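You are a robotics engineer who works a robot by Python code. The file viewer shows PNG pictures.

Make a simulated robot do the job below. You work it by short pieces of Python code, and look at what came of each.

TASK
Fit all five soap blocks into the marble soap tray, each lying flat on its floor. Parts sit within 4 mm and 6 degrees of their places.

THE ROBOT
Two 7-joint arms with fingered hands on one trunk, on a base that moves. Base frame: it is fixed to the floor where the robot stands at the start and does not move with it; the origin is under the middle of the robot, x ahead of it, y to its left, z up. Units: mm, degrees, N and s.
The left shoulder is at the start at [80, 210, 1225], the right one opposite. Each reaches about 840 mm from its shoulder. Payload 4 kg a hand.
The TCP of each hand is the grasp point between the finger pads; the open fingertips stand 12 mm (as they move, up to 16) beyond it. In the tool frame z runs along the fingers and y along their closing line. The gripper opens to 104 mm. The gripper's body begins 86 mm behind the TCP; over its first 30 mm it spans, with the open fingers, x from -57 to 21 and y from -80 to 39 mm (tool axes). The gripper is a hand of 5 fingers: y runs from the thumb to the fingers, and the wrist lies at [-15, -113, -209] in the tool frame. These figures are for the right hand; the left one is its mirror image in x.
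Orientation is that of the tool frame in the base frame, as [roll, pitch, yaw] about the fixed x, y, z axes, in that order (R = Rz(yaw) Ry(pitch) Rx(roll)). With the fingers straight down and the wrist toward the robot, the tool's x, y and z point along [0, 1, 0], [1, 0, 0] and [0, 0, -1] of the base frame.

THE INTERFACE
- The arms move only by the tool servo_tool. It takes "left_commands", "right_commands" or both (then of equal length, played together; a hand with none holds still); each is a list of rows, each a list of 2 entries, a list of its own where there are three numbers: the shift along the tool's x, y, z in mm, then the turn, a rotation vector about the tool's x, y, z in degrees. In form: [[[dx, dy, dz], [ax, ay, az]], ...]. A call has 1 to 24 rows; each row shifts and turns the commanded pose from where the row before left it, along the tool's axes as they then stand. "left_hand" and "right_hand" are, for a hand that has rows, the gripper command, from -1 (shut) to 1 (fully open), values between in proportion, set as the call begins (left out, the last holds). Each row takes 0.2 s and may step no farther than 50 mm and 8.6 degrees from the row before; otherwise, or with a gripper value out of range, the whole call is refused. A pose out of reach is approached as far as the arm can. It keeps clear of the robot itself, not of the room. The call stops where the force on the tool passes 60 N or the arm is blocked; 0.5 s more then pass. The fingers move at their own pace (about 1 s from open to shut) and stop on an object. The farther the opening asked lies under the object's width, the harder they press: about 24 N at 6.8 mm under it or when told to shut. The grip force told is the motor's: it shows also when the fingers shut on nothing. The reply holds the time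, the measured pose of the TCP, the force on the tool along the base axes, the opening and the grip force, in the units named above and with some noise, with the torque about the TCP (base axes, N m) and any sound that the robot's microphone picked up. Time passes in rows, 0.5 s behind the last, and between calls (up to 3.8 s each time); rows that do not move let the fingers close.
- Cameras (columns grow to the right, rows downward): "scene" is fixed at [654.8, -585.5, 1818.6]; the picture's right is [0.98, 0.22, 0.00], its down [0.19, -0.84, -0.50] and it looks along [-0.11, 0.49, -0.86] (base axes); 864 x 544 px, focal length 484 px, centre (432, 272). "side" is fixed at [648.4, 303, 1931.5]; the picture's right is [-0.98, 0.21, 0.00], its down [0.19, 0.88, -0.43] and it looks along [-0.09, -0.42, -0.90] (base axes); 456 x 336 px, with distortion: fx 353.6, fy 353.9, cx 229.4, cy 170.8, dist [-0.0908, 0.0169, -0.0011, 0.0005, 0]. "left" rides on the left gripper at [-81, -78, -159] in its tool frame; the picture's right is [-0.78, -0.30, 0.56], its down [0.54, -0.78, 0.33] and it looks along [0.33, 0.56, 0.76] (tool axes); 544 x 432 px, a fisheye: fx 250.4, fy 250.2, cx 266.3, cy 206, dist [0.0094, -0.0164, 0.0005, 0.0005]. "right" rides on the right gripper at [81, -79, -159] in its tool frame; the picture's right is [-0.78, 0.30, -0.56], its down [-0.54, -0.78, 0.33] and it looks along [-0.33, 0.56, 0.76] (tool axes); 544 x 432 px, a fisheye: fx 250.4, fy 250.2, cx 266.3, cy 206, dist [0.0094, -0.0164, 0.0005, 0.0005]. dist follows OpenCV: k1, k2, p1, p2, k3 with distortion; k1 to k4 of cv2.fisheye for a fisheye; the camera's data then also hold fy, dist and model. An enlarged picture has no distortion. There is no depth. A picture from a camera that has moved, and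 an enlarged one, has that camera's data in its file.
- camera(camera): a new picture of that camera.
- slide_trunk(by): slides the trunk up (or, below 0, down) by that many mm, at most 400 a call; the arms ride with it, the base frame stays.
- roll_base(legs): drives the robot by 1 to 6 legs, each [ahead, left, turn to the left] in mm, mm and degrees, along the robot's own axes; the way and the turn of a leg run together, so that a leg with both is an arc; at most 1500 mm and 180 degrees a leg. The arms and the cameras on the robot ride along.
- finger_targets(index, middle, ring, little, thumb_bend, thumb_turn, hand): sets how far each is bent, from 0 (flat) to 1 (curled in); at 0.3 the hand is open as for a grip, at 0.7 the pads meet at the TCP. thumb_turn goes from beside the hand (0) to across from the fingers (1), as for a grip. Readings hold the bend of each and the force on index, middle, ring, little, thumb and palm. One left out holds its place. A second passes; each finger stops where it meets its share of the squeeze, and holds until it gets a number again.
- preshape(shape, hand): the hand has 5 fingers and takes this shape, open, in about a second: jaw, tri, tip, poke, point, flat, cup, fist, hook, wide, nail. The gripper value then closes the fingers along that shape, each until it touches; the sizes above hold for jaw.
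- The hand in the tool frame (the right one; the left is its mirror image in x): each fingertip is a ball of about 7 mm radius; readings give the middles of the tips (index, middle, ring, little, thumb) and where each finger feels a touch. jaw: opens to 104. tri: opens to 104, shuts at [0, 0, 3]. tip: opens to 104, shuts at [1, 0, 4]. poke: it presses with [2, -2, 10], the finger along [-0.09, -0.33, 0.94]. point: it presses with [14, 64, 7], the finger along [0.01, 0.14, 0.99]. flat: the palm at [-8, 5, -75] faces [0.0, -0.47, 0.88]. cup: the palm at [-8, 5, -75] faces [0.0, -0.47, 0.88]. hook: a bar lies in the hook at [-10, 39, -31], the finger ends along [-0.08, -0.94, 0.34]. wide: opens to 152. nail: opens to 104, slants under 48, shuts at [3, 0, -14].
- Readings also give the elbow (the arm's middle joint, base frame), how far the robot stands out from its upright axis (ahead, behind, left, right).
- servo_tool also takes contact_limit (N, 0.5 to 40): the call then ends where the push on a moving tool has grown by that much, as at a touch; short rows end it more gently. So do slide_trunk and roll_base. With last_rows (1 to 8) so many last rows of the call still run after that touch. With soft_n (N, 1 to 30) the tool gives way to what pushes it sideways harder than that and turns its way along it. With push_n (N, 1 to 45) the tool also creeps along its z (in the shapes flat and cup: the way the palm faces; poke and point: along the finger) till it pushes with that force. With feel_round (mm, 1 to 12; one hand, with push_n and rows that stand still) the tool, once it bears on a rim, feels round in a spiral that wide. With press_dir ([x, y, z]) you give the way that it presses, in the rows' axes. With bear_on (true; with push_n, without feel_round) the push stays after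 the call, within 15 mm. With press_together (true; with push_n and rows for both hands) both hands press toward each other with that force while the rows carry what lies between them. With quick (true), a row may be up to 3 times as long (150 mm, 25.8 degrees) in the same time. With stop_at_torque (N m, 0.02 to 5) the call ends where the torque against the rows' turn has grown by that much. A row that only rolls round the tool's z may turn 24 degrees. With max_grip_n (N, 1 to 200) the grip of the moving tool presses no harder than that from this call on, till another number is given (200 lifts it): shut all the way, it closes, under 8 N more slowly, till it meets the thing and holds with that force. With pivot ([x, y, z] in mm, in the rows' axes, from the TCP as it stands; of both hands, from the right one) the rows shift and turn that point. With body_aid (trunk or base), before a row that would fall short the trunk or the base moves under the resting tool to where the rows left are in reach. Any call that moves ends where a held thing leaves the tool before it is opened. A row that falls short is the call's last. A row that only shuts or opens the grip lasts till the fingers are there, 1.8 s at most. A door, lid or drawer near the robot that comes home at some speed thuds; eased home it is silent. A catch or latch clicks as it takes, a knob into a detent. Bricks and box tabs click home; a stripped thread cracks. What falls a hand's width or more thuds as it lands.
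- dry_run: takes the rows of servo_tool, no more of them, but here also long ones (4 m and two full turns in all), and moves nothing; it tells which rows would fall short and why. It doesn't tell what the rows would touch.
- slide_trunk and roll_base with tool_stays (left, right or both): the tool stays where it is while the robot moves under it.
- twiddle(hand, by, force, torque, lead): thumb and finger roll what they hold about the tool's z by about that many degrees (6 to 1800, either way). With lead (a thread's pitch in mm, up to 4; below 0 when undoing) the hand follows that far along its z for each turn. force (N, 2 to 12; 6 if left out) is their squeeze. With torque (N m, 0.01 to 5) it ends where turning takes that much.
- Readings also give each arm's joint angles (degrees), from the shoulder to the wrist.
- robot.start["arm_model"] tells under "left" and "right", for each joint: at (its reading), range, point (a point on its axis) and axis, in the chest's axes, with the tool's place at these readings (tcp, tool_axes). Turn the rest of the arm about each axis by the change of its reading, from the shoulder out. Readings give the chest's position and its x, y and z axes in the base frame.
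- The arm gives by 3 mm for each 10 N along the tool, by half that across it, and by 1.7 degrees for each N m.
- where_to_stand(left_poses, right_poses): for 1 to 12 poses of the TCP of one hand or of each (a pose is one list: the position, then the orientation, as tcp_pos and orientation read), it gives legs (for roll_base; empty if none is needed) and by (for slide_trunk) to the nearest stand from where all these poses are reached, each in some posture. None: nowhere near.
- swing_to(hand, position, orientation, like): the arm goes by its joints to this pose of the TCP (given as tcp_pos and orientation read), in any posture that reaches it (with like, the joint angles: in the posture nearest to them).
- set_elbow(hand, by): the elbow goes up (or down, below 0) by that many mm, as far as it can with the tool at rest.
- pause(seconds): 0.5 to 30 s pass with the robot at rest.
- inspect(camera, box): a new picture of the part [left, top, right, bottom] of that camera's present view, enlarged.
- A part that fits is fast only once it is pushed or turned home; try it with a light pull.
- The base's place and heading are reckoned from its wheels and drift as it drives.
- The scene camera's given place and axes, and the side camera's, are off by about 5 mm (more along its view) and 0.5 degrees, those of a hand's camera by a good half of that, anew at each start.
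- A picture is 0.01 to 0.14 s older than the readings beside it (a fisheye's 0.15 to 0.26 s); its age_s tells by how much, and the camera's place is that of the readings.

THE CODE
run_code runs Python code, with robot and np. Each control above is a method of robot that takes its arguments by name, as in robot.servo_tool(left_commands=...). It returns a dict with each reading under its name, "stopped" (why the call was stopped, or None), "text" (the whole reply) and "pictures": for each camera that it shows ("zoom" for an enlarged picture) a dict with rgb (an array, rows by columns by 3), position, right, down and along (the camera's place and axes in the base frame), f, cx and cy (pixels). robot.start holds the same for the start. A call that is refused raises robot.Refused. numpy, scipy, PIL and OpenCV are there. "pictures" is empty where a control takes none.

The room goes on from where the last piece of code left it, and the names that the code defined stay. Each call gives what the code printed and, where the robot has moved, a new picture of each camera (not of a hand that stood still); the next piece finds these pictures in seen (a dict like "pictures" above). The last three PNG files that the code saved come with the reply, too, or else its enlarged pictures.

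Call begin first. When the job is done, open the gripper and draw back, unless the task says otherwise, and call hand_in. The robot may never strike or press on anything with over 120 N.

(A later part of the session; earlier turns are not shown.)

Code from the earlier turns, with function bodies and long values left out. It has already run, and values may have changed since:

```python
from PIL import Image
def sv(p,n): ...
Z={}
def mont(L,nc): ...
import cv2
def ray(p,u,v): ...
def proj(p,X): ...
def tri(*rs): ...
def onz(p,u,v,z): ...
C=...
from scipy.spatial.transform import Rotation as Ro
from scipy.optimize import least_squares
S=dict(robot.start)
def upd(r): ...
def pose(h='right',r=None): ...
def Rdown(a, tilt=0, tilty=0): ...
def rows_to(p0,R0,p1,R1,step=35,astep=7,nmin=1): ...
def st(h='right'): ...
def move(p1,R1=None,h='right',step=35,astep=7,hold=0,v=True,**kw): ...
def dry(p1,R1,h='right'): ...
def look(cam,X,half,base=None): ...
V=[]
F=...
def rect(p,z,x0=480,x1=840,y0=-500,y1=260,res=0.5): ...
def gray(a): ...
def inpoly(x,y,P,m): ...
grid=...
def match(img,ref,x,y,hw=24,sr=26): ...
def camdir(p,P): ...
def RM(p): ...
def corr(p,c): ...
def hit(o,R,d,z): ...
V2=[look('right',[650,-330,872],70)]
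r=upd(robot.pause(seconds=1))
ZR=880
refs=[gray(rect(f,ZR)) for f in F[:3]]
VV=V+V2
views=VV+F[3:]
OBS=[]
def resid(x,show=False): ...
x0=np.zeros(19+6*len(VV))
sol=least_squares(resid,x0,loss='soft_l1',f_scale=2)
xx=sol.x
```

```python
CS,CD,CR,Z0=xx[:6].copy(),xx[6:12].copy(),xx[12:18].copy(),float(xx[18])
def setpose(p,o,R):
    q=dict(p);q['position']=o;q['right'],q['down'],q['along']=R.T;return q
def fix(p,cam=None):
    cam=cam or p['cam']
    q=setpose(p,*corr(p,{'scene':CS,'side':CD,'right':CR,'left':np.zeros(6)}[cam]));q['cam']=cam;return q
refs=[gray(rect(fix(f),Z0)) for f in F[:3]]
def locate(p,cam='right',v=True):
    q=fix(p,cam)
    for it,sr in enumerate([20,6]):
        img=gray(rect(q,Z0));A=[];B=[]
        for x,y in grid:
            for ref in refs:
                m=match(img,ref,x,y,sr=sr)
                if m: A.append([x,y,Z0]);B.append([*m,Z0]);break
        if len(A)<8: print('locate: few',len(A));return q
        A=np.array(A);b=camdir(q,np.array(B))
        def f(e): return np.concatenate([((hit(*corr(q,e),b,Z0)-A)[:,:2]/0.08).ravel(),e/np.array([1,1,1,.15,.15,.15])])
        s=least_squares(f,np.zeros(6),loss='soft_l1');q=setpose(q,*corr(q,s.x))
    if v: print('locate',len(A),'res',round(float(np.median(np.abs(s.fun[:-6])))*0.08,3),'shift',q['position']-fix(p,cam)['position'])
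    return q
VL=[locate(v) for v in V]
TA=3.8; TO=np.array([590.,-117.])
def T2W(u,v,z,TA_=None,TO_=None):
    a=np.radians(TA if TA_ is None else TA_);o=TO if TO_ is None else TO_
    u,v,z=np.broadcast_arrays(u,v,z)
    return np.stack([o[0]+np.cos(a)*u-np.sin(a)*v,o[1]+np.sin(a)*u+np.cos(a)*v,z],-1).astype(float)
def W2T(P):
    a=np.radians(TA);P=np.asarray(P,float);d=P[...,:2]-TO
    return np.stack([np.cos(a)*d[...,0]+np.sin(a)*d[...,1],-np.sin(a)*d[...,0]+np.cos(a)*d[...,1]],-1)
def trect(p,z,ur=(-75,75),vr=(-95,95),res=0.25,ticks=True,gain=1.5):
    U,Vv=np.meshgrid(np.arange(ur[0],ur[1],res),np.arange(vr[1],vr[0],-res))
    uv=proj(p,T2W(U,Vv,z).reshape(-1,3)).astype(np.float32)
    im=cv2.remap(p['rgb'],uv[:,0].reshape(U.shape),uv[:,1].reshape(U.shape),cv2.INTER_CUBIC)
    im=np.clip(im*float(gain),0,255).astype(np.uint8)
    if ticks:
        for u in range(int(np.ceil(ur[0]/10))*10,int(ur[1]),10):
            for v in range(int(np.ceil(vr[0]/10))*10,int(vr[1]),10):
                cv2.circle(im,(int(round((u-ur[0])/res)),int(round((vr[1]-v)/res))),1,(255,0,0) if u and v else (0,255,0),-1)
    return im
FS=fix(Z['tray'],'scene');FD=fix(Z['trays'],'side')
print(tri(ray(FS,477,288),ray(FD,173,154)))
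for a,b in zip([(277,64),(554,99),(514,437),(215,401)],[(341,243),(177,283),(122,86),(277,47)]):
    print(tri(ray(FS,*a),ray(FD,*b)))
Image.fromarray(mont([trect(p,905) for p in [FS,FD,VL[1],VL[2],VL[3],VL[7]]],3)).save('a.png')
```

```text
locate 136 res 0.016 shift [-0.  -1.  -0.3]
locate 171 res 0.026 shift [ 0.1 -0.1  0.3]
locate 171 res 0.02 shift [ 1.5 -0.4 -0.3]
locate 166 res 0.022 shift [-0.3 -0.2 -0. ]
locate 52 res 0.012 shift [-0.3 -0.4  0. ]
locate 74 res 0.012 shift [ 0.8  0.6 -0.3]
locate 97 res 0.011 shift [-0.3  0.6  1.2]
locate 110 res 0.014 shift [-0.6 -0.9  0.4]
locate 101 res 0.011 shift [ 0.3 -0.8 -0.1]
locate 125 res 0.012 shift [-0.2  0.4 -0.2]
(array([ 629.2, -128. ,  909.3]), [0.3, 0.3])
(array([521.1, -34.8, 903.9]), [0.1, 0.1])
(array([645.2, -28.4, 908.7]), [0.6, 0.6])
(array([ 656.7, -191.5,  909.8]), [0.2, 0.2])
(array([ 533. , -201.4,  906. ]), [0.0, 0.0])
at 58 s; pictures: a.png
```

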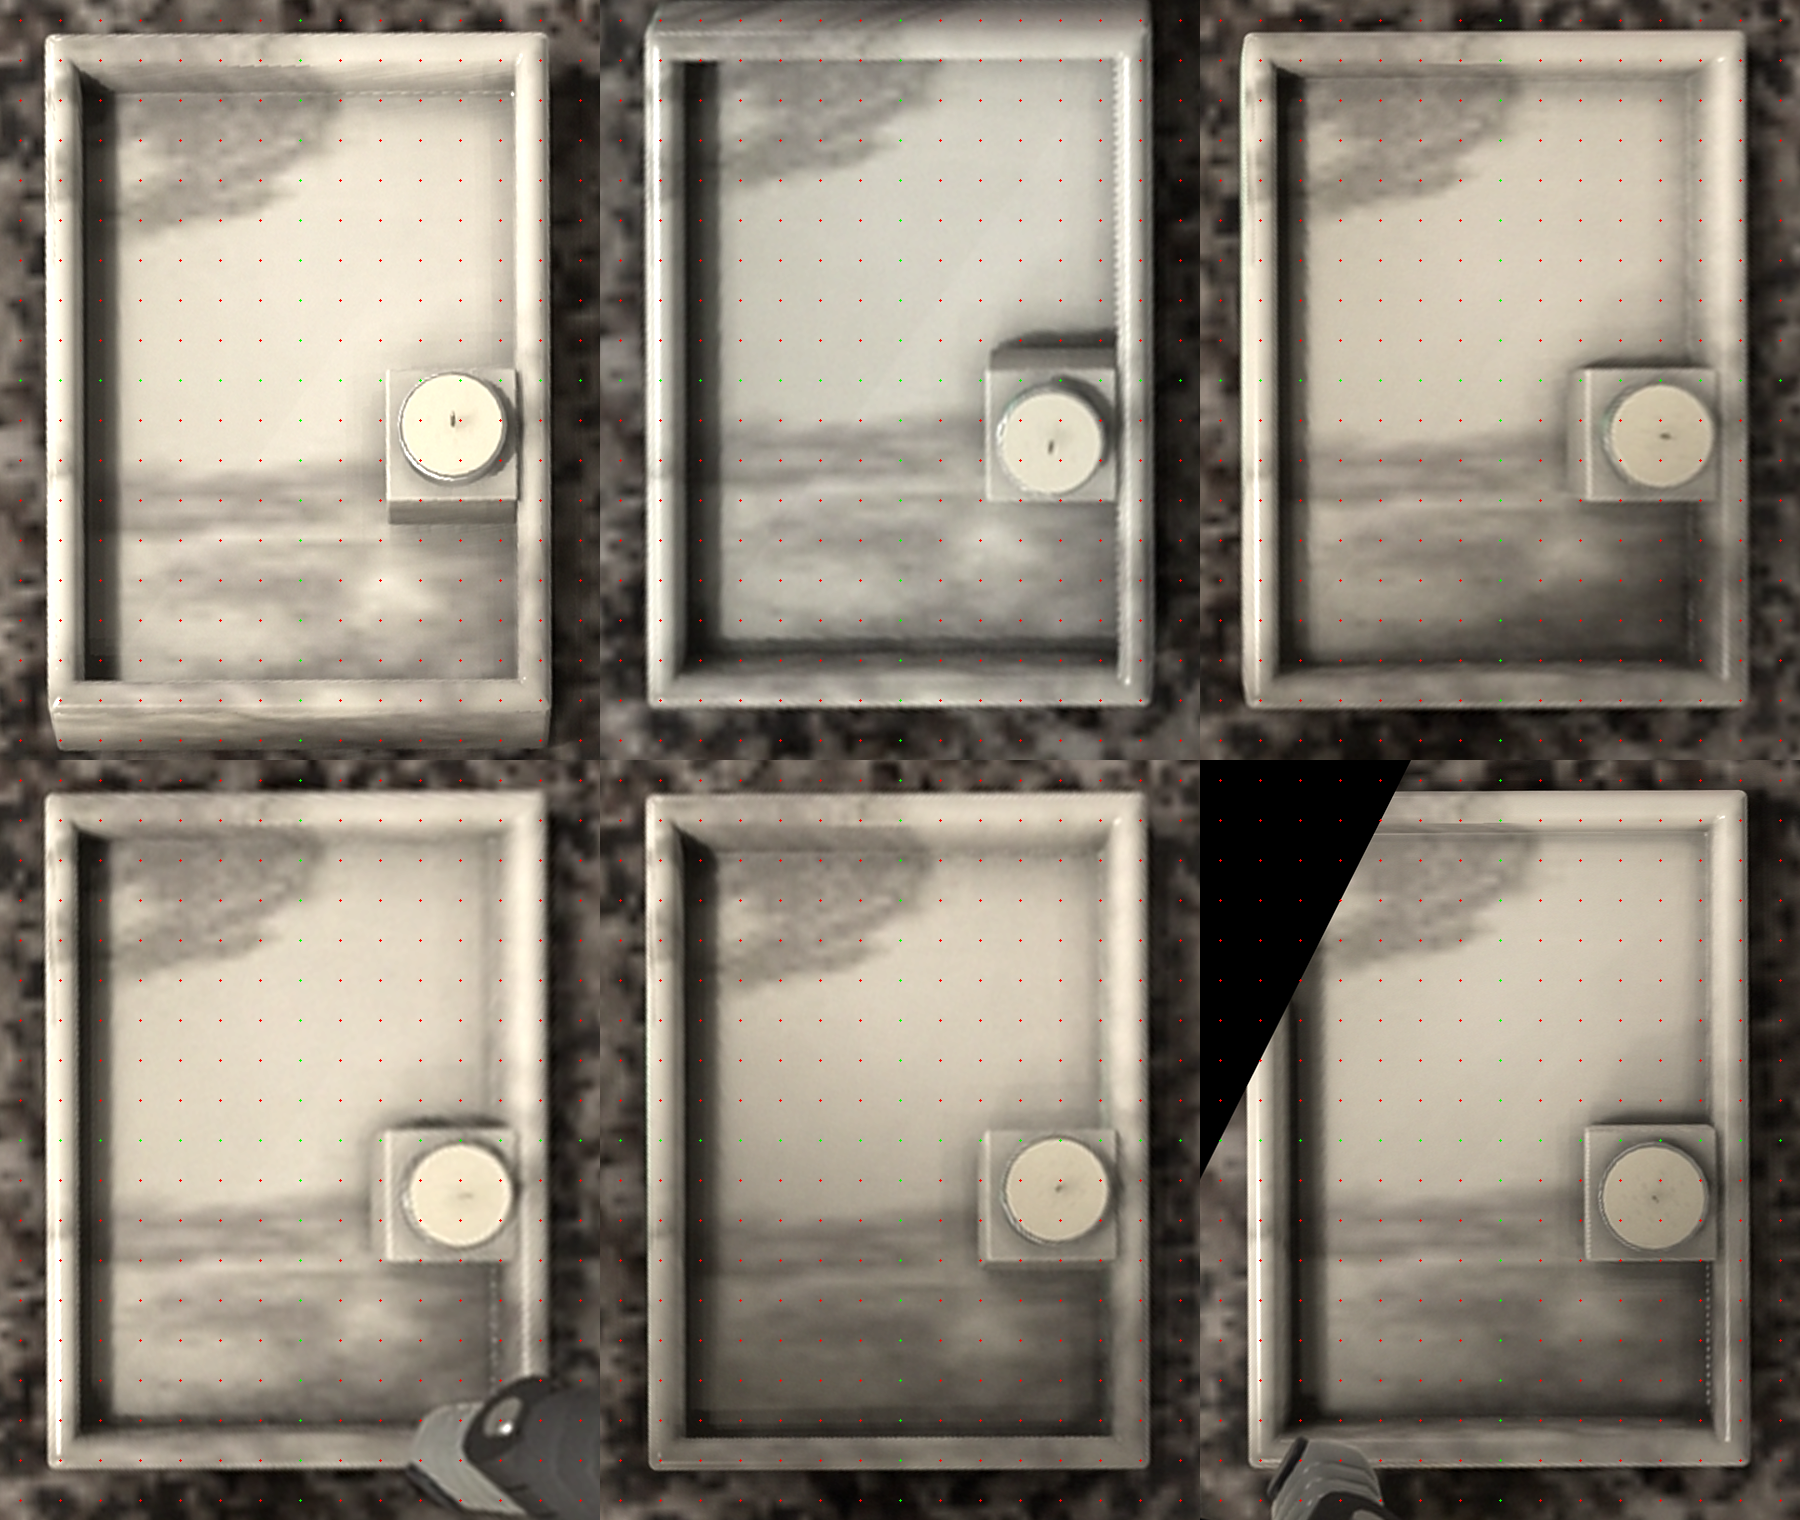

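```python
from scipy.spatial import ConvexHull
from scipy.ndimage import map_coordinates
HUE={}
for k in C:
    c=np.mean(C[k],0)+[182,22]; a=Z[k]['rgb'][int(c[1])-15:int(c[1])+15,int(c[0])-15:int(c[0])+15].reshape(-1,3).mean(0)
    HUE[k]=a; print(k,a)
def chroma(a):
    a=np.asarray(a,np.float32); w=np.array([1.08,1.0,0.92],np.float32); a=a/w; return a-a.mean(-1,keepdims=True)
def score(p,k):
    c=chroma(p['rgb']); h=chroma(HUE[k]); h/=np.linalg.norm(h)
    s=c@h; o=np.linalg.norm(c-s[...,None]*h,axis=-1)
    return cv2.GaussianBlur(s-np.maximum(0,o-0.35*np.maximum(s,0)-2)*1.5,(0,0),0.7)
SG=np.array([[a,b,c] for a in(-1,1) for b in(-1,1) for c in(-1,1)],float)
RR=2.0
def corners(c,R,dim,r=0): return c+(SG*(np.array(dim)/2-r))@R.T
def sil(p,c,R,dim,r=None):
    r=RR if r is None else r
    P=corners(c,R,dim,r); uv=proj(p,P); hv=ConvexHull(uv).vertices
    return [(hv[i],hv[(i+1)%len(hv)]) for i in range(len(hv))],P,uv
def edgepts(p,k,c,R,dim,rng,sc,n=14):
    E,P,uv=sil(p,c,R,dim); out=[]; H,W=sc.shape
    for i,j in E:
        nn=np.cross(P[i]-p['position'],P[j]-p['position']); nn/=np.linalg.norm(nn)
        sg=1 if nn@(P[i]-c)>0 else -1; nn*=sg
        L=np.linalg.norm(P[i]-P[j]); m=max(3,int(L/2.5))
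        for t in np.linspace(0.06,0.94,m):
            X=P[i]*(1-t)+P[j]*t+nn*RR
            ds=np.arange(-rng-1.2,rng+1.2,0.08); q=proj(p,X+ds[:,None]*nn)
            if q.min()<1 or q[:,0].max()>W-2 or q[:,1].max()>H-2: continue
            s=map_coordinates(sc,[q[:,1],q[:,0]],order=1)
            th=max(4,0.22*s.max())
            if s.max()<7 or s[-8:].max()>th or s[:8].min()<th: continue
            a=np.where(s>th)[0][-1]
            ins=s[max(0,a-14):max(1,a-4)].max(); bg=max(0,np.median(s[min(a+8,len(s)-3):])); h=(ins+bg)/2
            w=np.where(s[:a+6]>h)[0]
            if len(w)==0: continue
            a=w[-1]
            if a+1>=len(s) or s[a]==s[a+1]: continue
            d=ds[a]+0.08*(s[a]-h)/(s[a]-s[a+1])
            o,dr=ray(p,*proj(p,X+d*nn)[0]); out.append((i,j,sg,dr,np.linalg.norm(X-o),X+d*nn))
    return out
def eres(p,pts,c,R,dim,r=None):
    r=RR if r is None else r
    if not pts: return np.zeros(0)
    P=corners(c,R,dim,r)-p['position']
    I=np.array([a[0] for a in pts]);J=np.array([a[1] for a in pts]);sg=np.array([a[2] for a in pts]);D=np.array([a[3]*a[4] for a in pts])
    nn=np.cross(P[I],P[J]);nn/=np.linalg.norm(nn,axis=1)[:,None]
    return (nn*D).sum(1)*sg-r
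def Rz(a): return Ro.from_euler('z',a,degrees=True).as_matrix()
def fitbox(k,ps,x0,mk,prior=None,rngs=(4,2,1,0.8),v=True):
    scs=[score(p,k) for p in ps]; x=np.array(x0,float)
    for rng in rngs:
        pts=[edgepts(p,k,*mk(x),rng,sc) for p,sc in zip(ps,scs)]
        def f(y):
            m=mk(y); o=[eres(p,q,*m)/0.15 for p,q in zip(ps,pts)]
            if prior is not None: o.append((y-x0)/np.array(prior))
            return np.concatenate(o)
        s=least_squares(f,x,loss='cauchy' if rng<1.5 else 'soft_l1',f_scale=1.5);x=s.x
    if v: print(k,np.round(x,2).tolist(),'n',[len(q) for q in pts],'mad',[round(float(np.median(np.abs(eres(p,q,*mk(x))))),2) if q else None for p,q in zip(ps,pts)])
    return x,pts
def overlay(p,boxes_,pts=None,gain=1.4):
    im=np.clip(p['rgb']*float(gain),0,255).astype(np.uint8).copy()
    for c,R,dim in boxes_:
        uv=proj(p,corners(c,R,dim))
        for i in range(8):
            for j in range(i):
                if np.abs(SG[i]-SG[j]).sum()==2: cv2.line(im,tuple(np.round(uv[i]*16).astype(int).tolist()),tuple(np.round(uv[j]*16).astype(int).tolist()),(255,255,255),1,cv2.LINE_AA,4)
    for a in pts or []:
        cv2.circle(im,tuple(np.round(proj(p,a[5])[0]).astype(int).tolist()),1,(255,0,0),-1)
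    return im
B0={'blue':[529,173,38.6,75,30],'pink':[640,68,-54,75,41.5],'yellow':[588,-267,-54,51.5,41],'purple':[753,-251,-4.5,75,52.5],'green':[744,-419,71.5,97,31]}
B={};ims=[]
VL2=[locate(v,v=False) for v in V2]
ex={'blue':[],'pink':[VL[1],VL[3]],'yellow':[VL[2],VL[8],VL[9],VL2[3]],'purple':[VL[8],VL[9],VL[4]],'green':[VL2[3]]}
for k in B0:
    ps=[fix(Z[k],'scene'),fix(Z[k+'s'],'side')]+ex[k]
    mk=lambda x:(np.array([x[0],x[1],Z0+x[5]/2]),Rz(x[2]),x[3:6])
    B[k],pts=fitbox(k,ps,B0[k]+[27],mk)
    ims.append(overlay(ps[0],[mk(B[k])],pts[0])[22:522,182:682])
Image.fromarray(mont(ims,3)).save('a.png')
```

```text
blue [ 81.  102.8 120.3]
pink [148.4  97.9  98.5]
yellow [142.  119.1  56.8]
purple [87.3 71.2 98.5]
green [ 95.4 116.2  81.6]
blue [529.57, 171.33, 39.07, 75.51, 31.9, 27.28] n [96, 96] mad [0.05, 0.07]
pink [640.51, 66.78, -54.51, 75.63, 43.22, 28.15] n [104, 97, 79, 33] mad [0.16, 0.19, 0.22, 0.8]
yellow [588.4, -265.91, -55.24, 53.83, 43.16, 28.1] n [82, 85, 65, 82, 86, 86] mad [0.27, 0.12, 0.24, 0.14, 0.15, 0.07]
purple [753.34, -250.71, -4.08, 75.69, 53.8, 27.89] n [112, 112, 112, 112, 99] mad [0.14, 0.14, 0.1, 0.06, 0.07]
green [744.99, -417.06, 71.09, 97.56, 31.74, 28.49] n [114, 113, 79] mad [0.13, 0.07, 0.16]
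at 58 s; pictures: a.png
```

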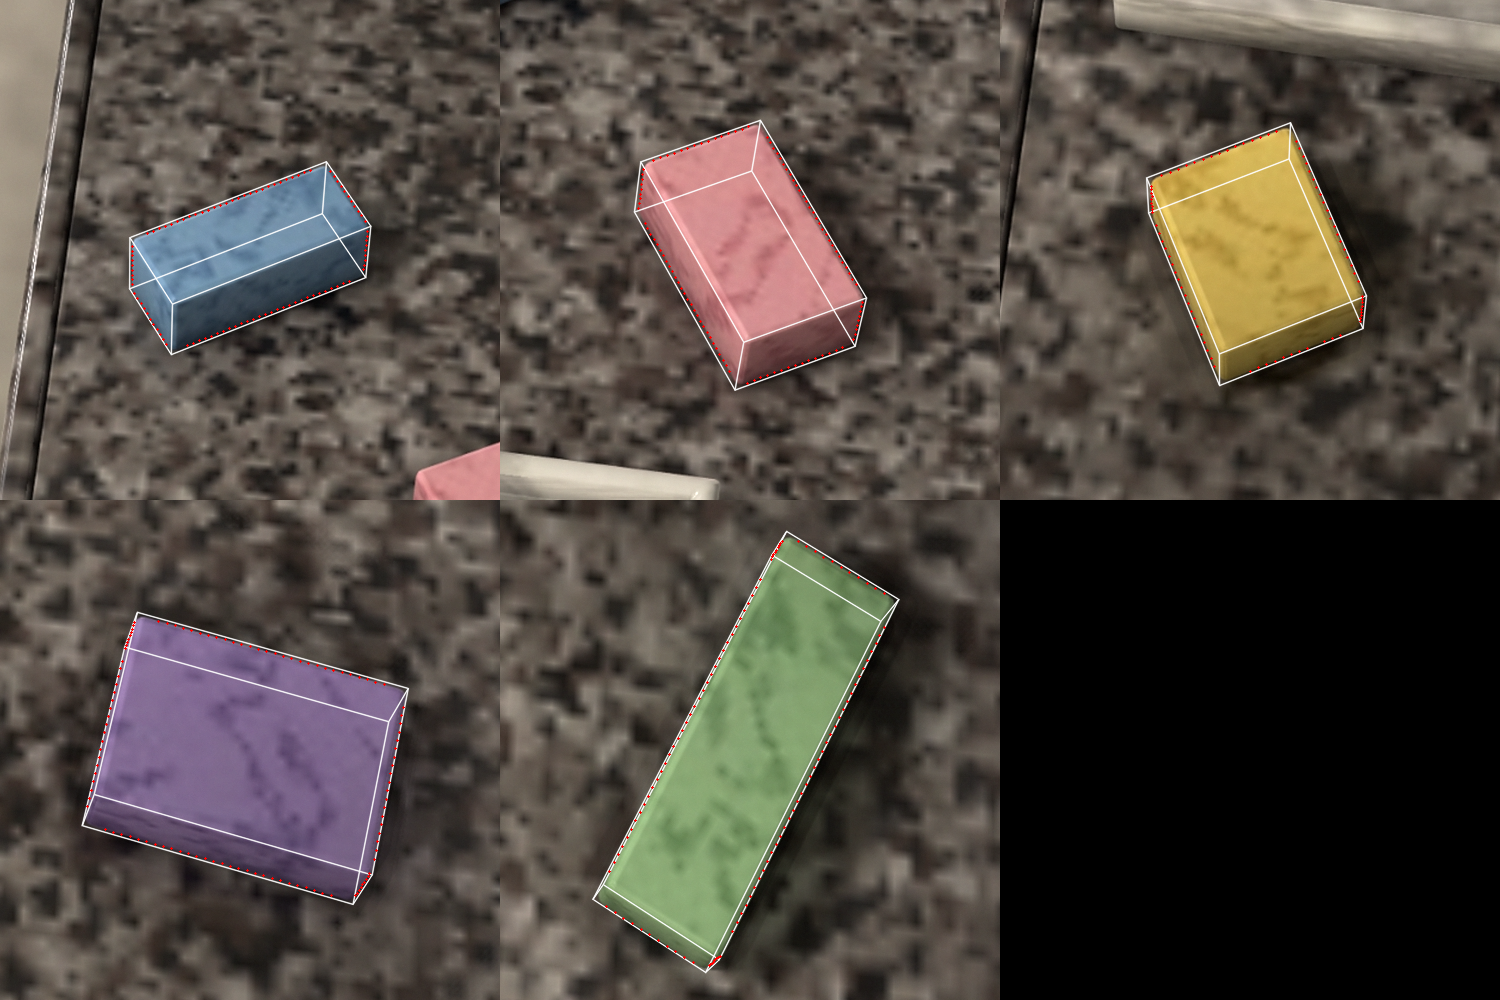

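```python
pcs={'blue':(7,3),'pink':(7,4),'yellow':(5,4),'purple':(7,5),'green':(9,3)}
G=np.zeros((10,14),int);G[7:10,4:7]=1
def solve(G,left,pl):
    if not left: print(pl);return
    i,j=np.argwhere(G==0)[0]
    for k in left:
        for a,b in {pcs[k],pcs[k][::-1]}:
            if i+a<=10 and j+b<=14 and not G[i:i+a,j:j+b].any():
                H=G.copy();H[i:i+a,j:j+b]=1;solve(H,[x for x in left if x!=k],pl+[(k,int(i),int(j),a,b)])
solve(G,list(pcs),[])
for RR in [1.0,1.5,2.0,2.5]:
    print(RR)
    for k in ['yellow','purple']:
        fitbox(k,[fix(Z[k],'scene'),fix(Z[k+'s'],'side')]+ex[k],B[k],mk,rngs=(1,0.8))
RR=2.0
TA=4.05
for z in np.arange(885,892,1.0):
    a,b=[gray(trect(p,z,(-40,10),(-60,70),0.5,False))[0] for p in (FS,FD)]
    print(z,round(float(np.corrcoef(a.ravel(),b.ravel())[0,1]),3))
Image.fromarray(mont([trect(p,888) for p in [FS,FD,VL[1],VL[2],VL[3],VL[7]]],3)).save('a.png')
```

```text
[('green', 0, 0, 3, 9), ('purple', 0, 9, 7, 5), ('pink', 3, 0, 7, 4), ('yellow', 3, 4, 4, 5), ('blue', 7, 7, 3, 7)]
1.0
yellow [588.38, -265.84, -55.24, 53.5, 42.73, 27.99] n [90, 88, 71, 88, 92, 92] mad [0.31, 0.1, 0.34, 0.23, 0.14, 0.14]
purple [753.42, -250.71, -4.06, 75.32, 53.52, 27.44] n [118, 118, 118, 118, 104] mad [0.16, 0.08, 0.13, 0.06, 0.08]
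1.5
yellow [588.39, -265.88, -55.26, 53.68, 42.98, 27.99] n [84, 84, 68, 84, 88, 88] mad [0.32, 0.09, 0.27, 0.18, 0.16, 0.1]
purple [753.38, -250.7, -4.07, 75.5, 53.67, 27.66] n [116, 116, 116, 116, 102] mad [0.15, 0.09, 0.11, 0.07, 0.06]
2.0
yellow [588.4, -265.91, -55.24, 53.83, 43.16, 28.1] n [82, 85, 65, 82, 86, 86] mad [0.27, 0.12, 0.24, 0.14, 0.15, 0.06]
purple [753.34, -250.71, -4.08, 75.69, 53.8, 27.89] n [112, 112, 112, 112, 99] mad [0.14, 0.14, 0.1, 0.06, 0.07]
2.5
yellow [588.42, -265.93, -55.22, 53.94, 43.33, 28.24] n [83, 83, 64, 82, 86, 86] mad [0.23, 0.13, 0.26, 0.12, 0.13, 0.05]
purple [753.29, -250.72, -4.07, 75.92, 53.92, 28.12] n [112, 112, 112, 112, 100] mad [0.13, 0.13, 0.1, 0.05, 0.07]
885.0 -0.163
886.0 -0.122
887.0 -0.004
888.0 0.202
889.0 0.474
890.0 0.755
891.0 0.952
at 58 s; pictures: a.png
```

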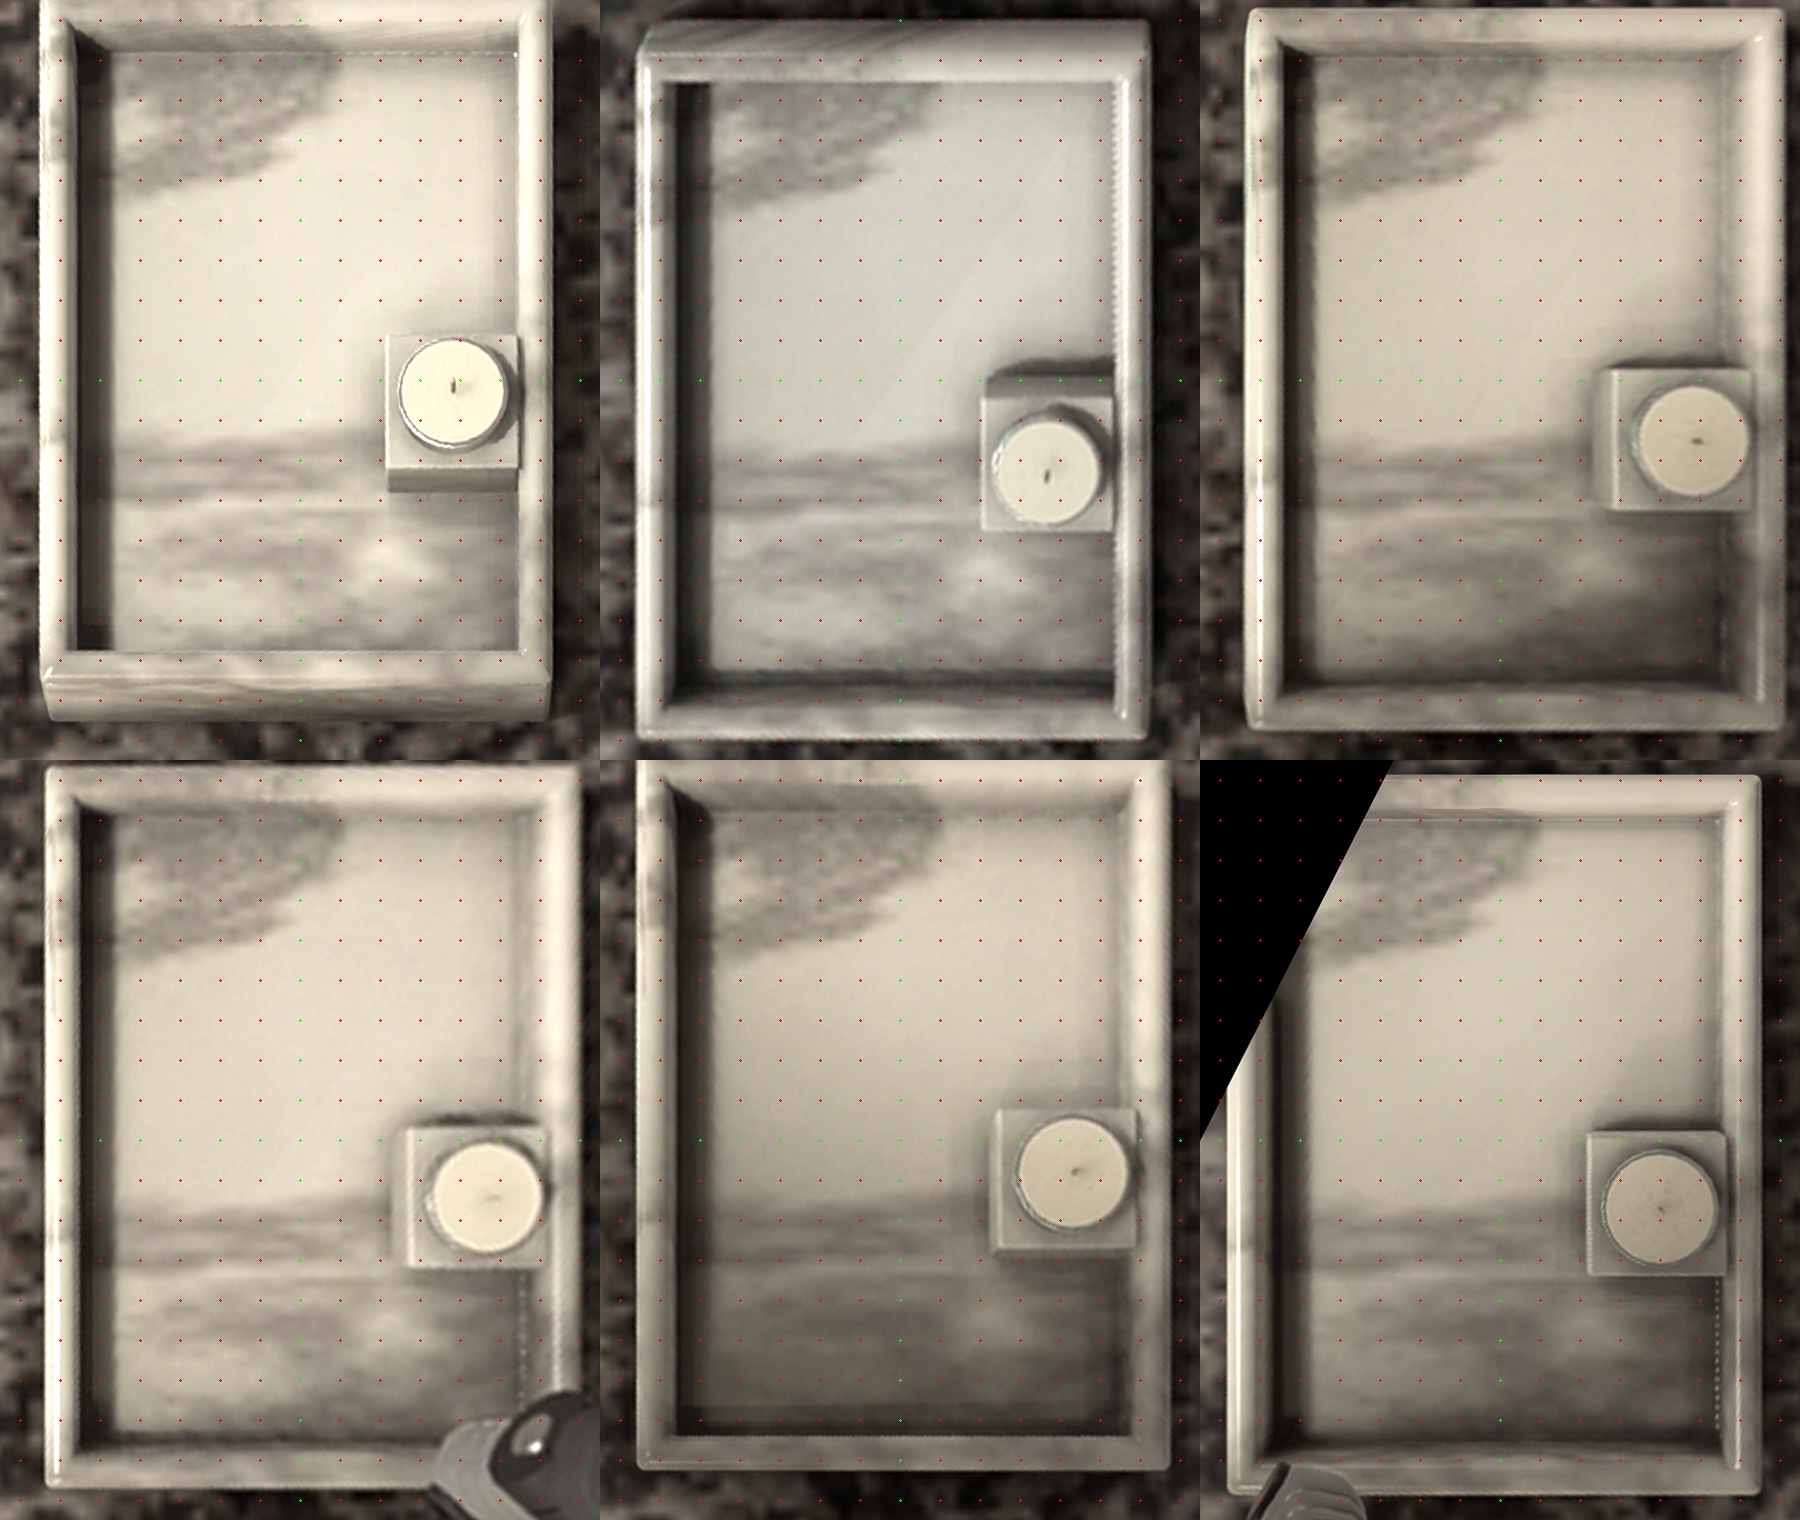

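```python
for z in np.arange(891,893,0.25):
    a,b=[gray(trect(p,z,(-40,10),(-60,70),0.5,False))[0] for p in (FS,FD)]
    print(z,round(float(np.corrcoef(a.ravel(),b.ravel())[0,1]),3))
ZF=891.7
def prof(p,z,axis,r,o):
    t=np.arange(r[0],r[1],0.05);s=np.linspace(o[0],o[1],60);Tt,Ss=np.meshgrid(t,s)
    P=T2W(Tt,Ss,z) if axis=='u' else T2W(Ss,Tt,z)
    uv=proj(p,P.reshape(-1,3));g=map_coordinates(p['rgb'].astype(float).mean(2),[uv[:,1],uv[:,0]],order=1).reshape(Tt.shape).mean(0)
    return t,g
def edges(p,z,axis,r,o,n=3):
    from scipy.signal import find_peaks
    from scipy.ndimage import gaussian_filter1d
    t,g=prof(p,z,axis,r,o);d=gaussian_filter1d(g,3,order=1)*20
    pk,_=find_peaks(np.abs(d));pk=sorted(pk[np.argsort(-np.abs(d[pk]))][:n])
    return [(round(float(t[i]),2),int(d[i])) for i in pk]
PS={'S':FS,'D':FD,**{i:VL[i] for i in [0,1,2,3,4,5,6,7,8]}}
for n,p in PS.items(): print(n,W2T(p['position']),round(p['position'][2]))
for name,ax,r,o in [('near a','u',(-67,-51),(40,70)),('near b','u',(-67,-51),(-65,-35)),('far a','u',(50,67),(40,70)),('far b','u',(50,67),(-65,-40)),('+v a','v',(74,92),(-45,-15)),('+v b','v',(74,92),(15,45)),('-v a','v',(-86,-70),(-40,-15)),('-v b','v',(-86,-70),(15,45)),('stand u','u',(17,24),(-27,0)),('stand +v','v',(1,7),(24,50)),('stand -v','v',(-35,-28),(24,50))]:
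    print(name)
    for n in ['S','D',1,2,3,7,8]: print('  ',n,edges(PS[n],904.5,ax,r,o))
Image.fromarray(mont([trect(p,ZF) for p in [FS,FD,VL[1],VL[2],VL[3],VL[7]]],3)).save('a.png')
```

```text
891.0 0.952
891.25 0.978
891.5 0.992
891.75 0.993
892.0 0.983
892.25 0.961
892.5 0.928
892.75 0.885
S [  29.4 -469.5] 1820
D [ 90.7 416.1] 1930
0 [-105.2    7.4] 1225
1 [-75.9   1.6] 1151
2 [-58.7  -8.1] 1151
3 [-22.8 -78.8] 1162
4 [-22.8 -79. ] 1162
5 [-64.9 -45.5] 1162
6 [-60.2  80.7] 1161
7 [13.5 24.8] 1164
8 [-38.4 -78.2] 1160
near a
   S [(-63.55, 167), (-56.85, -31), (-54.35, -49)]
   D [(-63.6, 84), (-61.4, 56), (-60.2, -70)]
   1 [(-64.7, 105), (-57.1, -30), (-55.65, -59)]
   2 [(-63.55, 120), (-57.0, -31), (-55.45, -51)]
   3 [(-63.4, 113), (-56.9, -24), (-54.0, -32)]
   7 []
   8 []
near b
   S [(-63.55, 189), (-56.9, -38), (-54.35, -58)]
   D [(-63.6, 97), (-57.15, -32), (-54.0, -27)]
   1 [(-64.8, 96), (-61.55, 50), (-60.55, -62)]
   2 [(-63.55, 146), (-61.25, 77), (-60.35, -90)]
   3 [(-63.4, 116), (-62.5, -11), (-54.1, -38)]
   7 [(-63.45, 139), (-61.2, 66), (-60.4, -83)]
   8 [(-63.6, 135), (-62.55, 36), (-55.0, -66)]
far a
   S [(54.15, 59), (60.95, -36), (62.45, -94)]
   D [(56.3, 28), (57.45, -42), (63.15, -49)]
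   1 [(52.0, 8), (53.95, 7), (61.8, -50)]
   2 [(52.0, 10), (54.0, 8), (61.75, -44)]
   3 [(52.6, 13), (60.4, -26), (62.1, -46)]
   7 [(53.3, 27), (60.8, -32), (62.2, -81)]
   8 []
far b
   S [(54.15, 45), (60.9, -27), (62.45, -77)]
   D [(54.35, 29), (57.5, -26), (63.2, -39)]
   1 [(55.45, 12), (57.1, -8), (62.0, -24)]
   2 [(55.55, 18), (57.25, -18), (61.9, -20)]
   3 [(53.1, 12), (60.3, -10), (62.15, -42)]
   7 [(56.2, 46), (57.1, -45), (62.2, -43)]
   8 [(59.15, -10), (60.6, -23), (62.0, -54)]
+v a
   S [(79.05, 12), (80.0, 10), (87.05, -85)]
   D [(80.1, 19), (87.35, -14), (89.55, -8)]
   1 [(75.85, -15), (79.5, 11), (87.4, -70)]
   2 [(75.2, -7), (79.3, 9), (87.25, -43)]
   3 [(74.35, 4), (79.3, 9), (87.05, -39)]
   7 [(76.55, 15), (77.0, -27), (87.5, -44)]
   8 []
+v b
   S [(74.95, 9), (79.95, 9), (87.05, -111)]
   D [(80.15, 21), (87.15, -10), (91.6, -7)]
   1 [(74.7, -9), (77.85, 12), (87.4, -90)]
   2 [(74.25, -3), (78.35, 9), (87.2, -48)]
   3 [(77.0, 7), (87.05, -57), (89.1, 6)]
   7 [(77.95, 19), (86.6, -16), (87.5, -165)]
   8 []
-v a
   S [(-85.05, 17), (-81.4, 25), (-75.7, -13)]
   D [(-81.75, 61), (-79.25, -10), (-73.95, -14)]
   1 [(-82.0, 49), (-73.8, -10), (-71.55, -12)]
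   2 [(-82.05, 55), (-73.15, -14), (-71.9, -12)]
   3 [(-82.25, 62), (-74.2, -58), (-70.6, 10)]
   7 [(-81.9, 47), (-74.55, -16), (-71.15, -12)]
   8 [(-82.25, 97), (-74.25, -102), (-72.15, 22)]
-v b
   S [(-83.35, 18), (-81.6, 9), (-74.65, -34)]
   D [(-81.75, 53), (-74.2, -13), (-71.9, -11)]
   1 [(-82.0, 43), (-72.7, -11), (-70.75, -11)]
   2 [(-82.05, 21), (-74.45, -3), (-71.85, -5)]
   3 [(-82.3, 69), (-74.25, -54), (-70.4, 7)]
   7 [(-81.85, 77), (-80.85, -15), (-72.5, -12)]
   8 [(-82.25, 95), (-74.25, -89), (-72.2, 15)]
stand u
   S [(20.45, -8), (21.35, 80), (22.25, -47)]
   D [(21.2, 37), (22.4, -22), (23.7, 6)]
   1 [(17.3, 7), (21.45, 20), (22.8, -23)]
   2 [(17.85, 12), (21.35, 20), (22.85, -20)]
   3 [(19.5, 23), (21.3, 15), (22.5, -22)]
   7 [(19.05, -6), (21.05, 59), (22.2, -37)]
   8 [(18.8, 19), (21.5, 21), (22.45, -36)]
stand +v
   S [(1.4, -15), (2.05, 7), (3.1, -6)]
   D [(2.45, -20), (5.3, -6), (6.7, -5)]
   1 [(1.25, 5), (2.8, -51), (5.55, 18)]
   2 [(1.1, 1), (2.7, -36), (5.65, 19)]
   3 [(1.3, 7), (2.6, -11), (5.05, 3)]
   7 [(3.7, -80), (4.5, 12), (6.25, 15)]
   8 [(1.25, 13), (2.85, -53), (4.5, 17)]
stand -v
   S [(-31.85, 9), (-29.85, 58), (-28.85, -19)]
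   D [(-32.2, -4), (-30.6, 26), (-28.3, 11)]
   1 [(-34.7, -2), (-30.4, 33), (-29.0, -6)]
   2 [(-34.7, -2), (-30.45, 29), (-28.7, -4)]
   3 [(-32.4, 11), (-30.15, 27), (-29.0, -8)]
   7 [(-34.75, -5), (-30.4, 51), (-29.6, -16)]
   8 [(-30.85, 12), (-29.95, 41), (-29.2, -15)]
at 58 s; pictures: a.png
```

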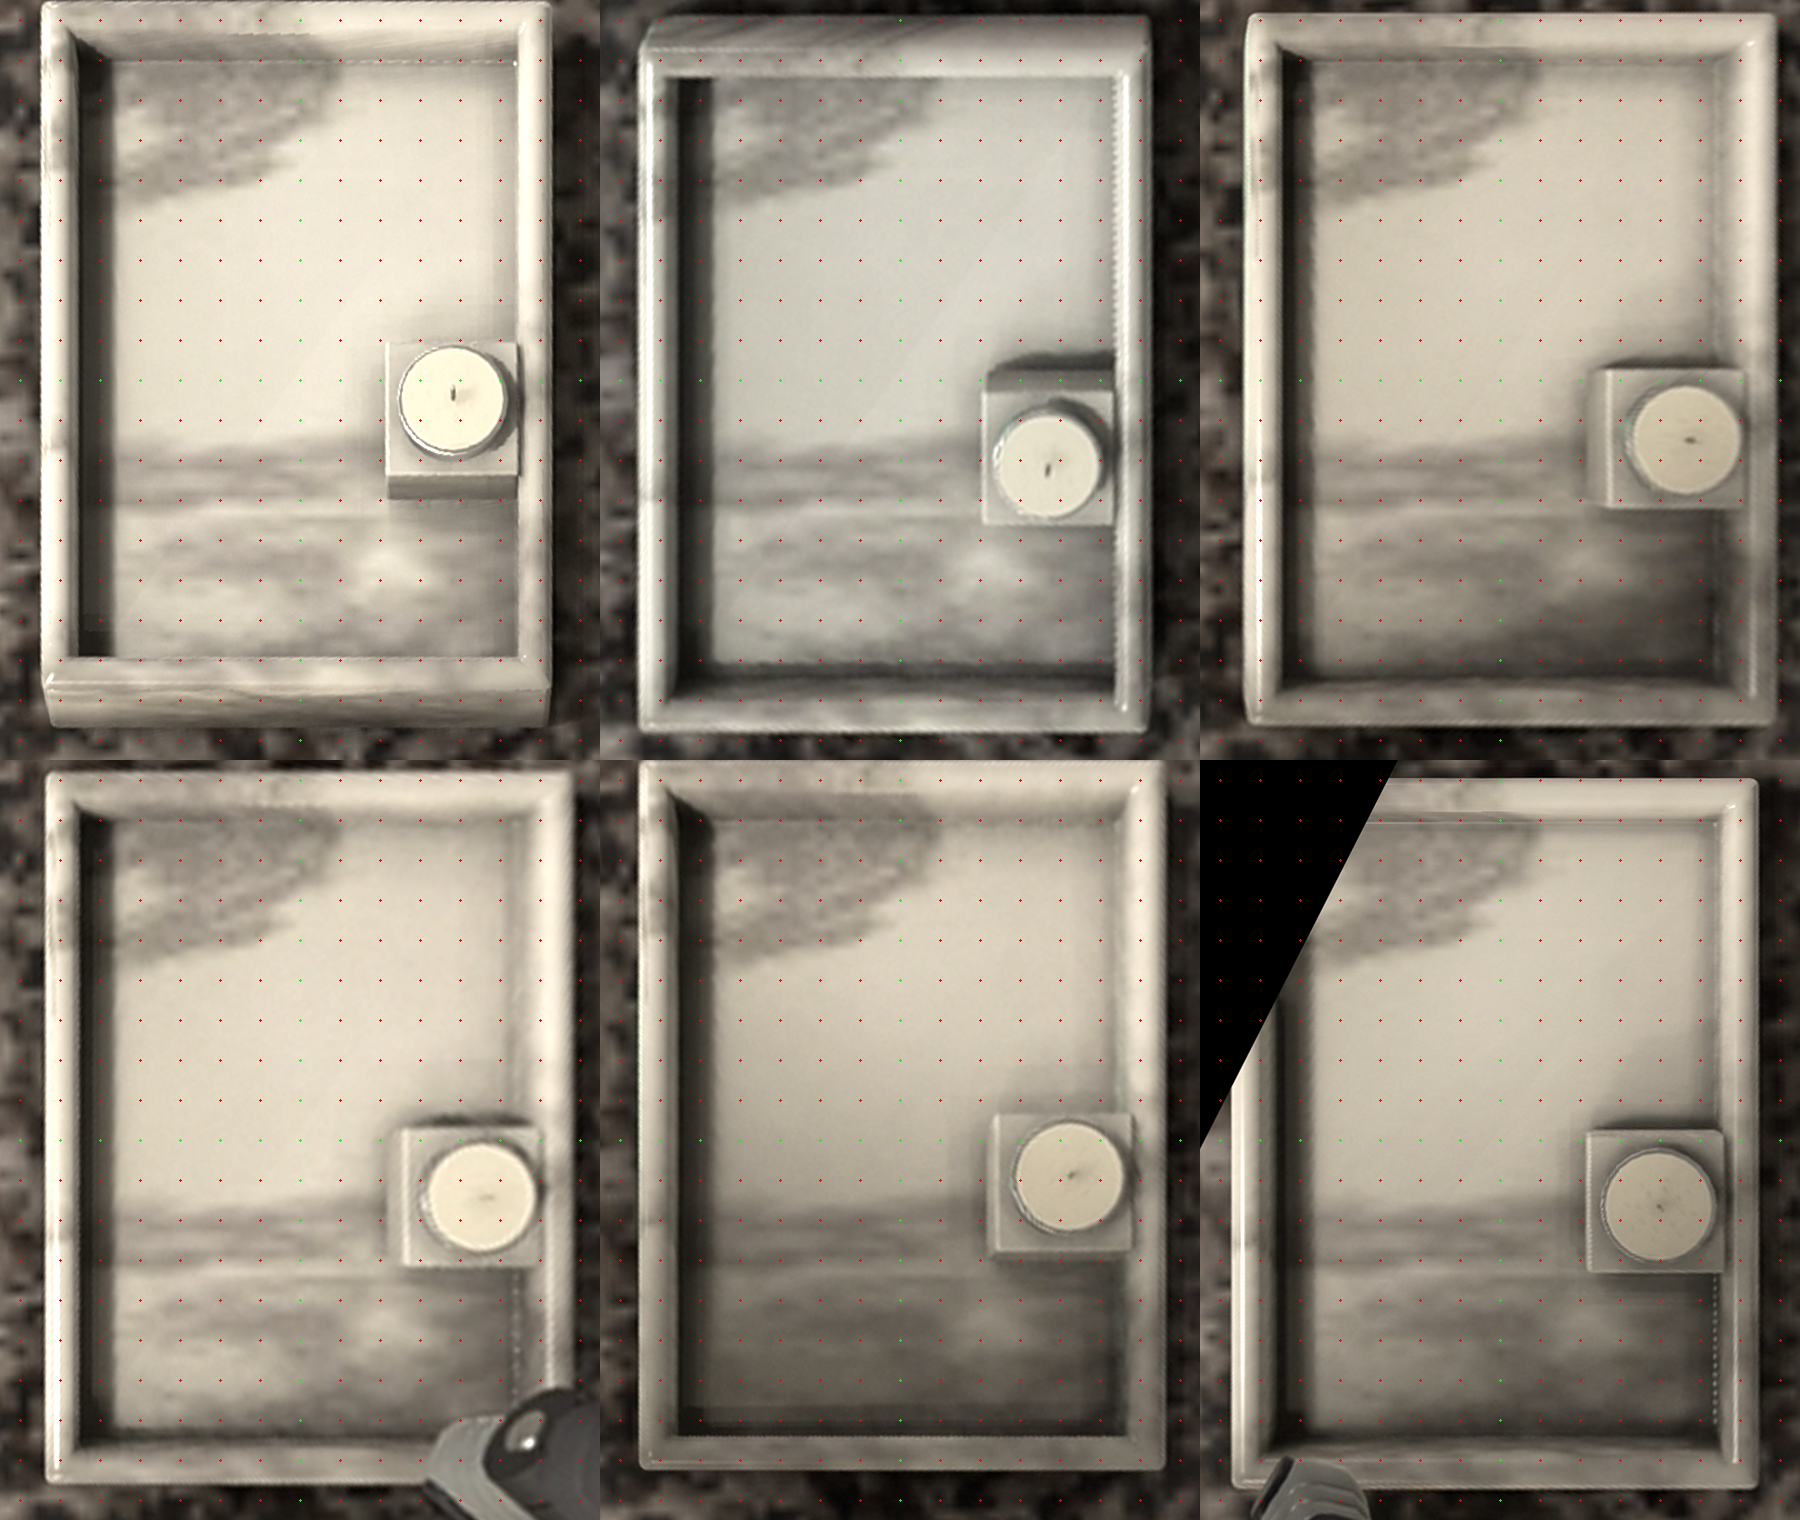

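```python
ZF=891.65;RR=2.0
DIM={'blue':[75.6,31.8,28],'pink':[75.6,43.0,28],'yellow':[53.8,43.0,28],'purple':[75.6,53.8,28],'green':[97.5,31.8,28]}
# camera in tool frame (calibrated)
tc=np.mean([(q['position']-q['tool'][0])@q['tool'][1] for q in VL+VL2],0)
Rc=Ro.from_matrix([q['tool'][1].T@RM(q) for q in VL+VL2]).mean().as_matrix()
print(tc)
def toolof(q):
    R=RM(q)@Rc.T; return q['position']-R@tc,R
CUR={}
def head(R): return float(np.degrees(np.arctan2(R[1,1],R[0,1])))
def where(X=None,half=95,v=True):
    base=robot.camera(camera='right')['pictures']['right']
    p,R=pose()
    if X is None: X=[max(p[0]-10,600),p[1]+40,Z0]
    q=locate(look('right',X,half,base),v=v); CUR['p'],CUR['R']=toolof(q); CUR['q']=q; CUR['base']=base
    if v: print('TCP',CUR['p'],'head',round(head(CUR['R']),2),'z axis',np.round(np.degrees(CUR['R'][:2,2]),2).tolist(),'read',p)
    return q
def go(p1,R1=None,step=35,astep=7,hold=2,v=True,**kw):
    p0,R0=CUR['p'],CUR['R'];p1=np.array(p1,float);R1=R0 if R1 is None else R1
    rows=rows_to(p0,R0,p1,R1,step,astep)+[[[0,0,0],[0,0,0]]]*hold
    for i in range(0,len(rows),24):
        r=upd(robot.servo_tool(right_commands=rows[i:i+24],**kw))
        if r['stopped']:break
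    if r['stopped'] or np.linalg.norm(pose()[0]-p1)>6: CUR['p'],CUR['R']=pose(); print('!! resync', r['text'][-400:])
    else: CUR['p'],CUR['R']=p1,R1
    if v: st()
    return r
def gw(w): return (w-0)/51.7-1
def grip(w=None,n=4,**kw):
    r=upd(robot.servo_tool(right_commands=[[[0,0,0],[0,0,0]]]*n,right_hand=(-1 if w is None else min(1,gw(w))),**kw))
    st();print(r['right_fingertips'][:2],r['right_fingertips'][4],r['right_finger forces']);return r
def tips(): return CUR['p']+np.array(S['right_fingertips'])[[0,1,4]]@CUR['R'].T
for px in [(570,338),(546,424),(545,238)]: print(onz(fix(seen['scene'],'scene'),*px,900))
where([650,-330,Z0],70)
b=B['purple'];print(dry([b[0],b[1],905],Rdown(b[2])))
go([b[0],b[1],990],Rdown(b[2]),right_hand=gw(94))
go([b[0],b[1],930],step=20)
where([720,-170,Z0],70);print(tips())
```

```text
[  79.8  -75.9 -162.1]
[ 842.8 -144.5  900. ]
[ 812.7 -327.8  900. ]
[767.1  92.4 900. ]
locate 104 res 0.01 shift [ 0.   0.  -0.3]
TCP [ 621.1 -399.6  999.3] head 0.11 z axis [-0.16, 0.02] read [ 622.9 -399.6  999.4]
every row is in reach
right fingertips at the last pose, as now bent (base frame): [[785.0, -248.0, 902.0], [784.0, -265.0, 902.0], [743.0, -277.0, 961.0], [741.0, -289.0, 967.0], [718.0, -250.0, 902.0]]
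right t 59.5 p [ 753.4 -252.1  990.1] o [180.0, 0.3, 85.6] F [-0.1, 0.2, 0.3] w 94.2 g 0.0 stop None
right t 60.7 p [ 755.1 -252.5  929.3] o [179.9, 0.3, 85.6] F [-0.3, 0.1, 0.4] w 94.2 g 0.0 stop None
locate 102 res 0.014 shift [ 0.2 -1.1  2.1]
TCP [ 755.7 -252.1  930.2] head -4.34 z axis [0.14, -0.13] read [ 755.1 -252.5  929.3]
[[ 809.8 -248.4  926.6]
 [ 809.1 -264.9  926.3]
 [ 700.8 -247.4  927.5]]
at 61 s; pictures: scene, right, side, 116_zoom.png, 121_zoom.png
```

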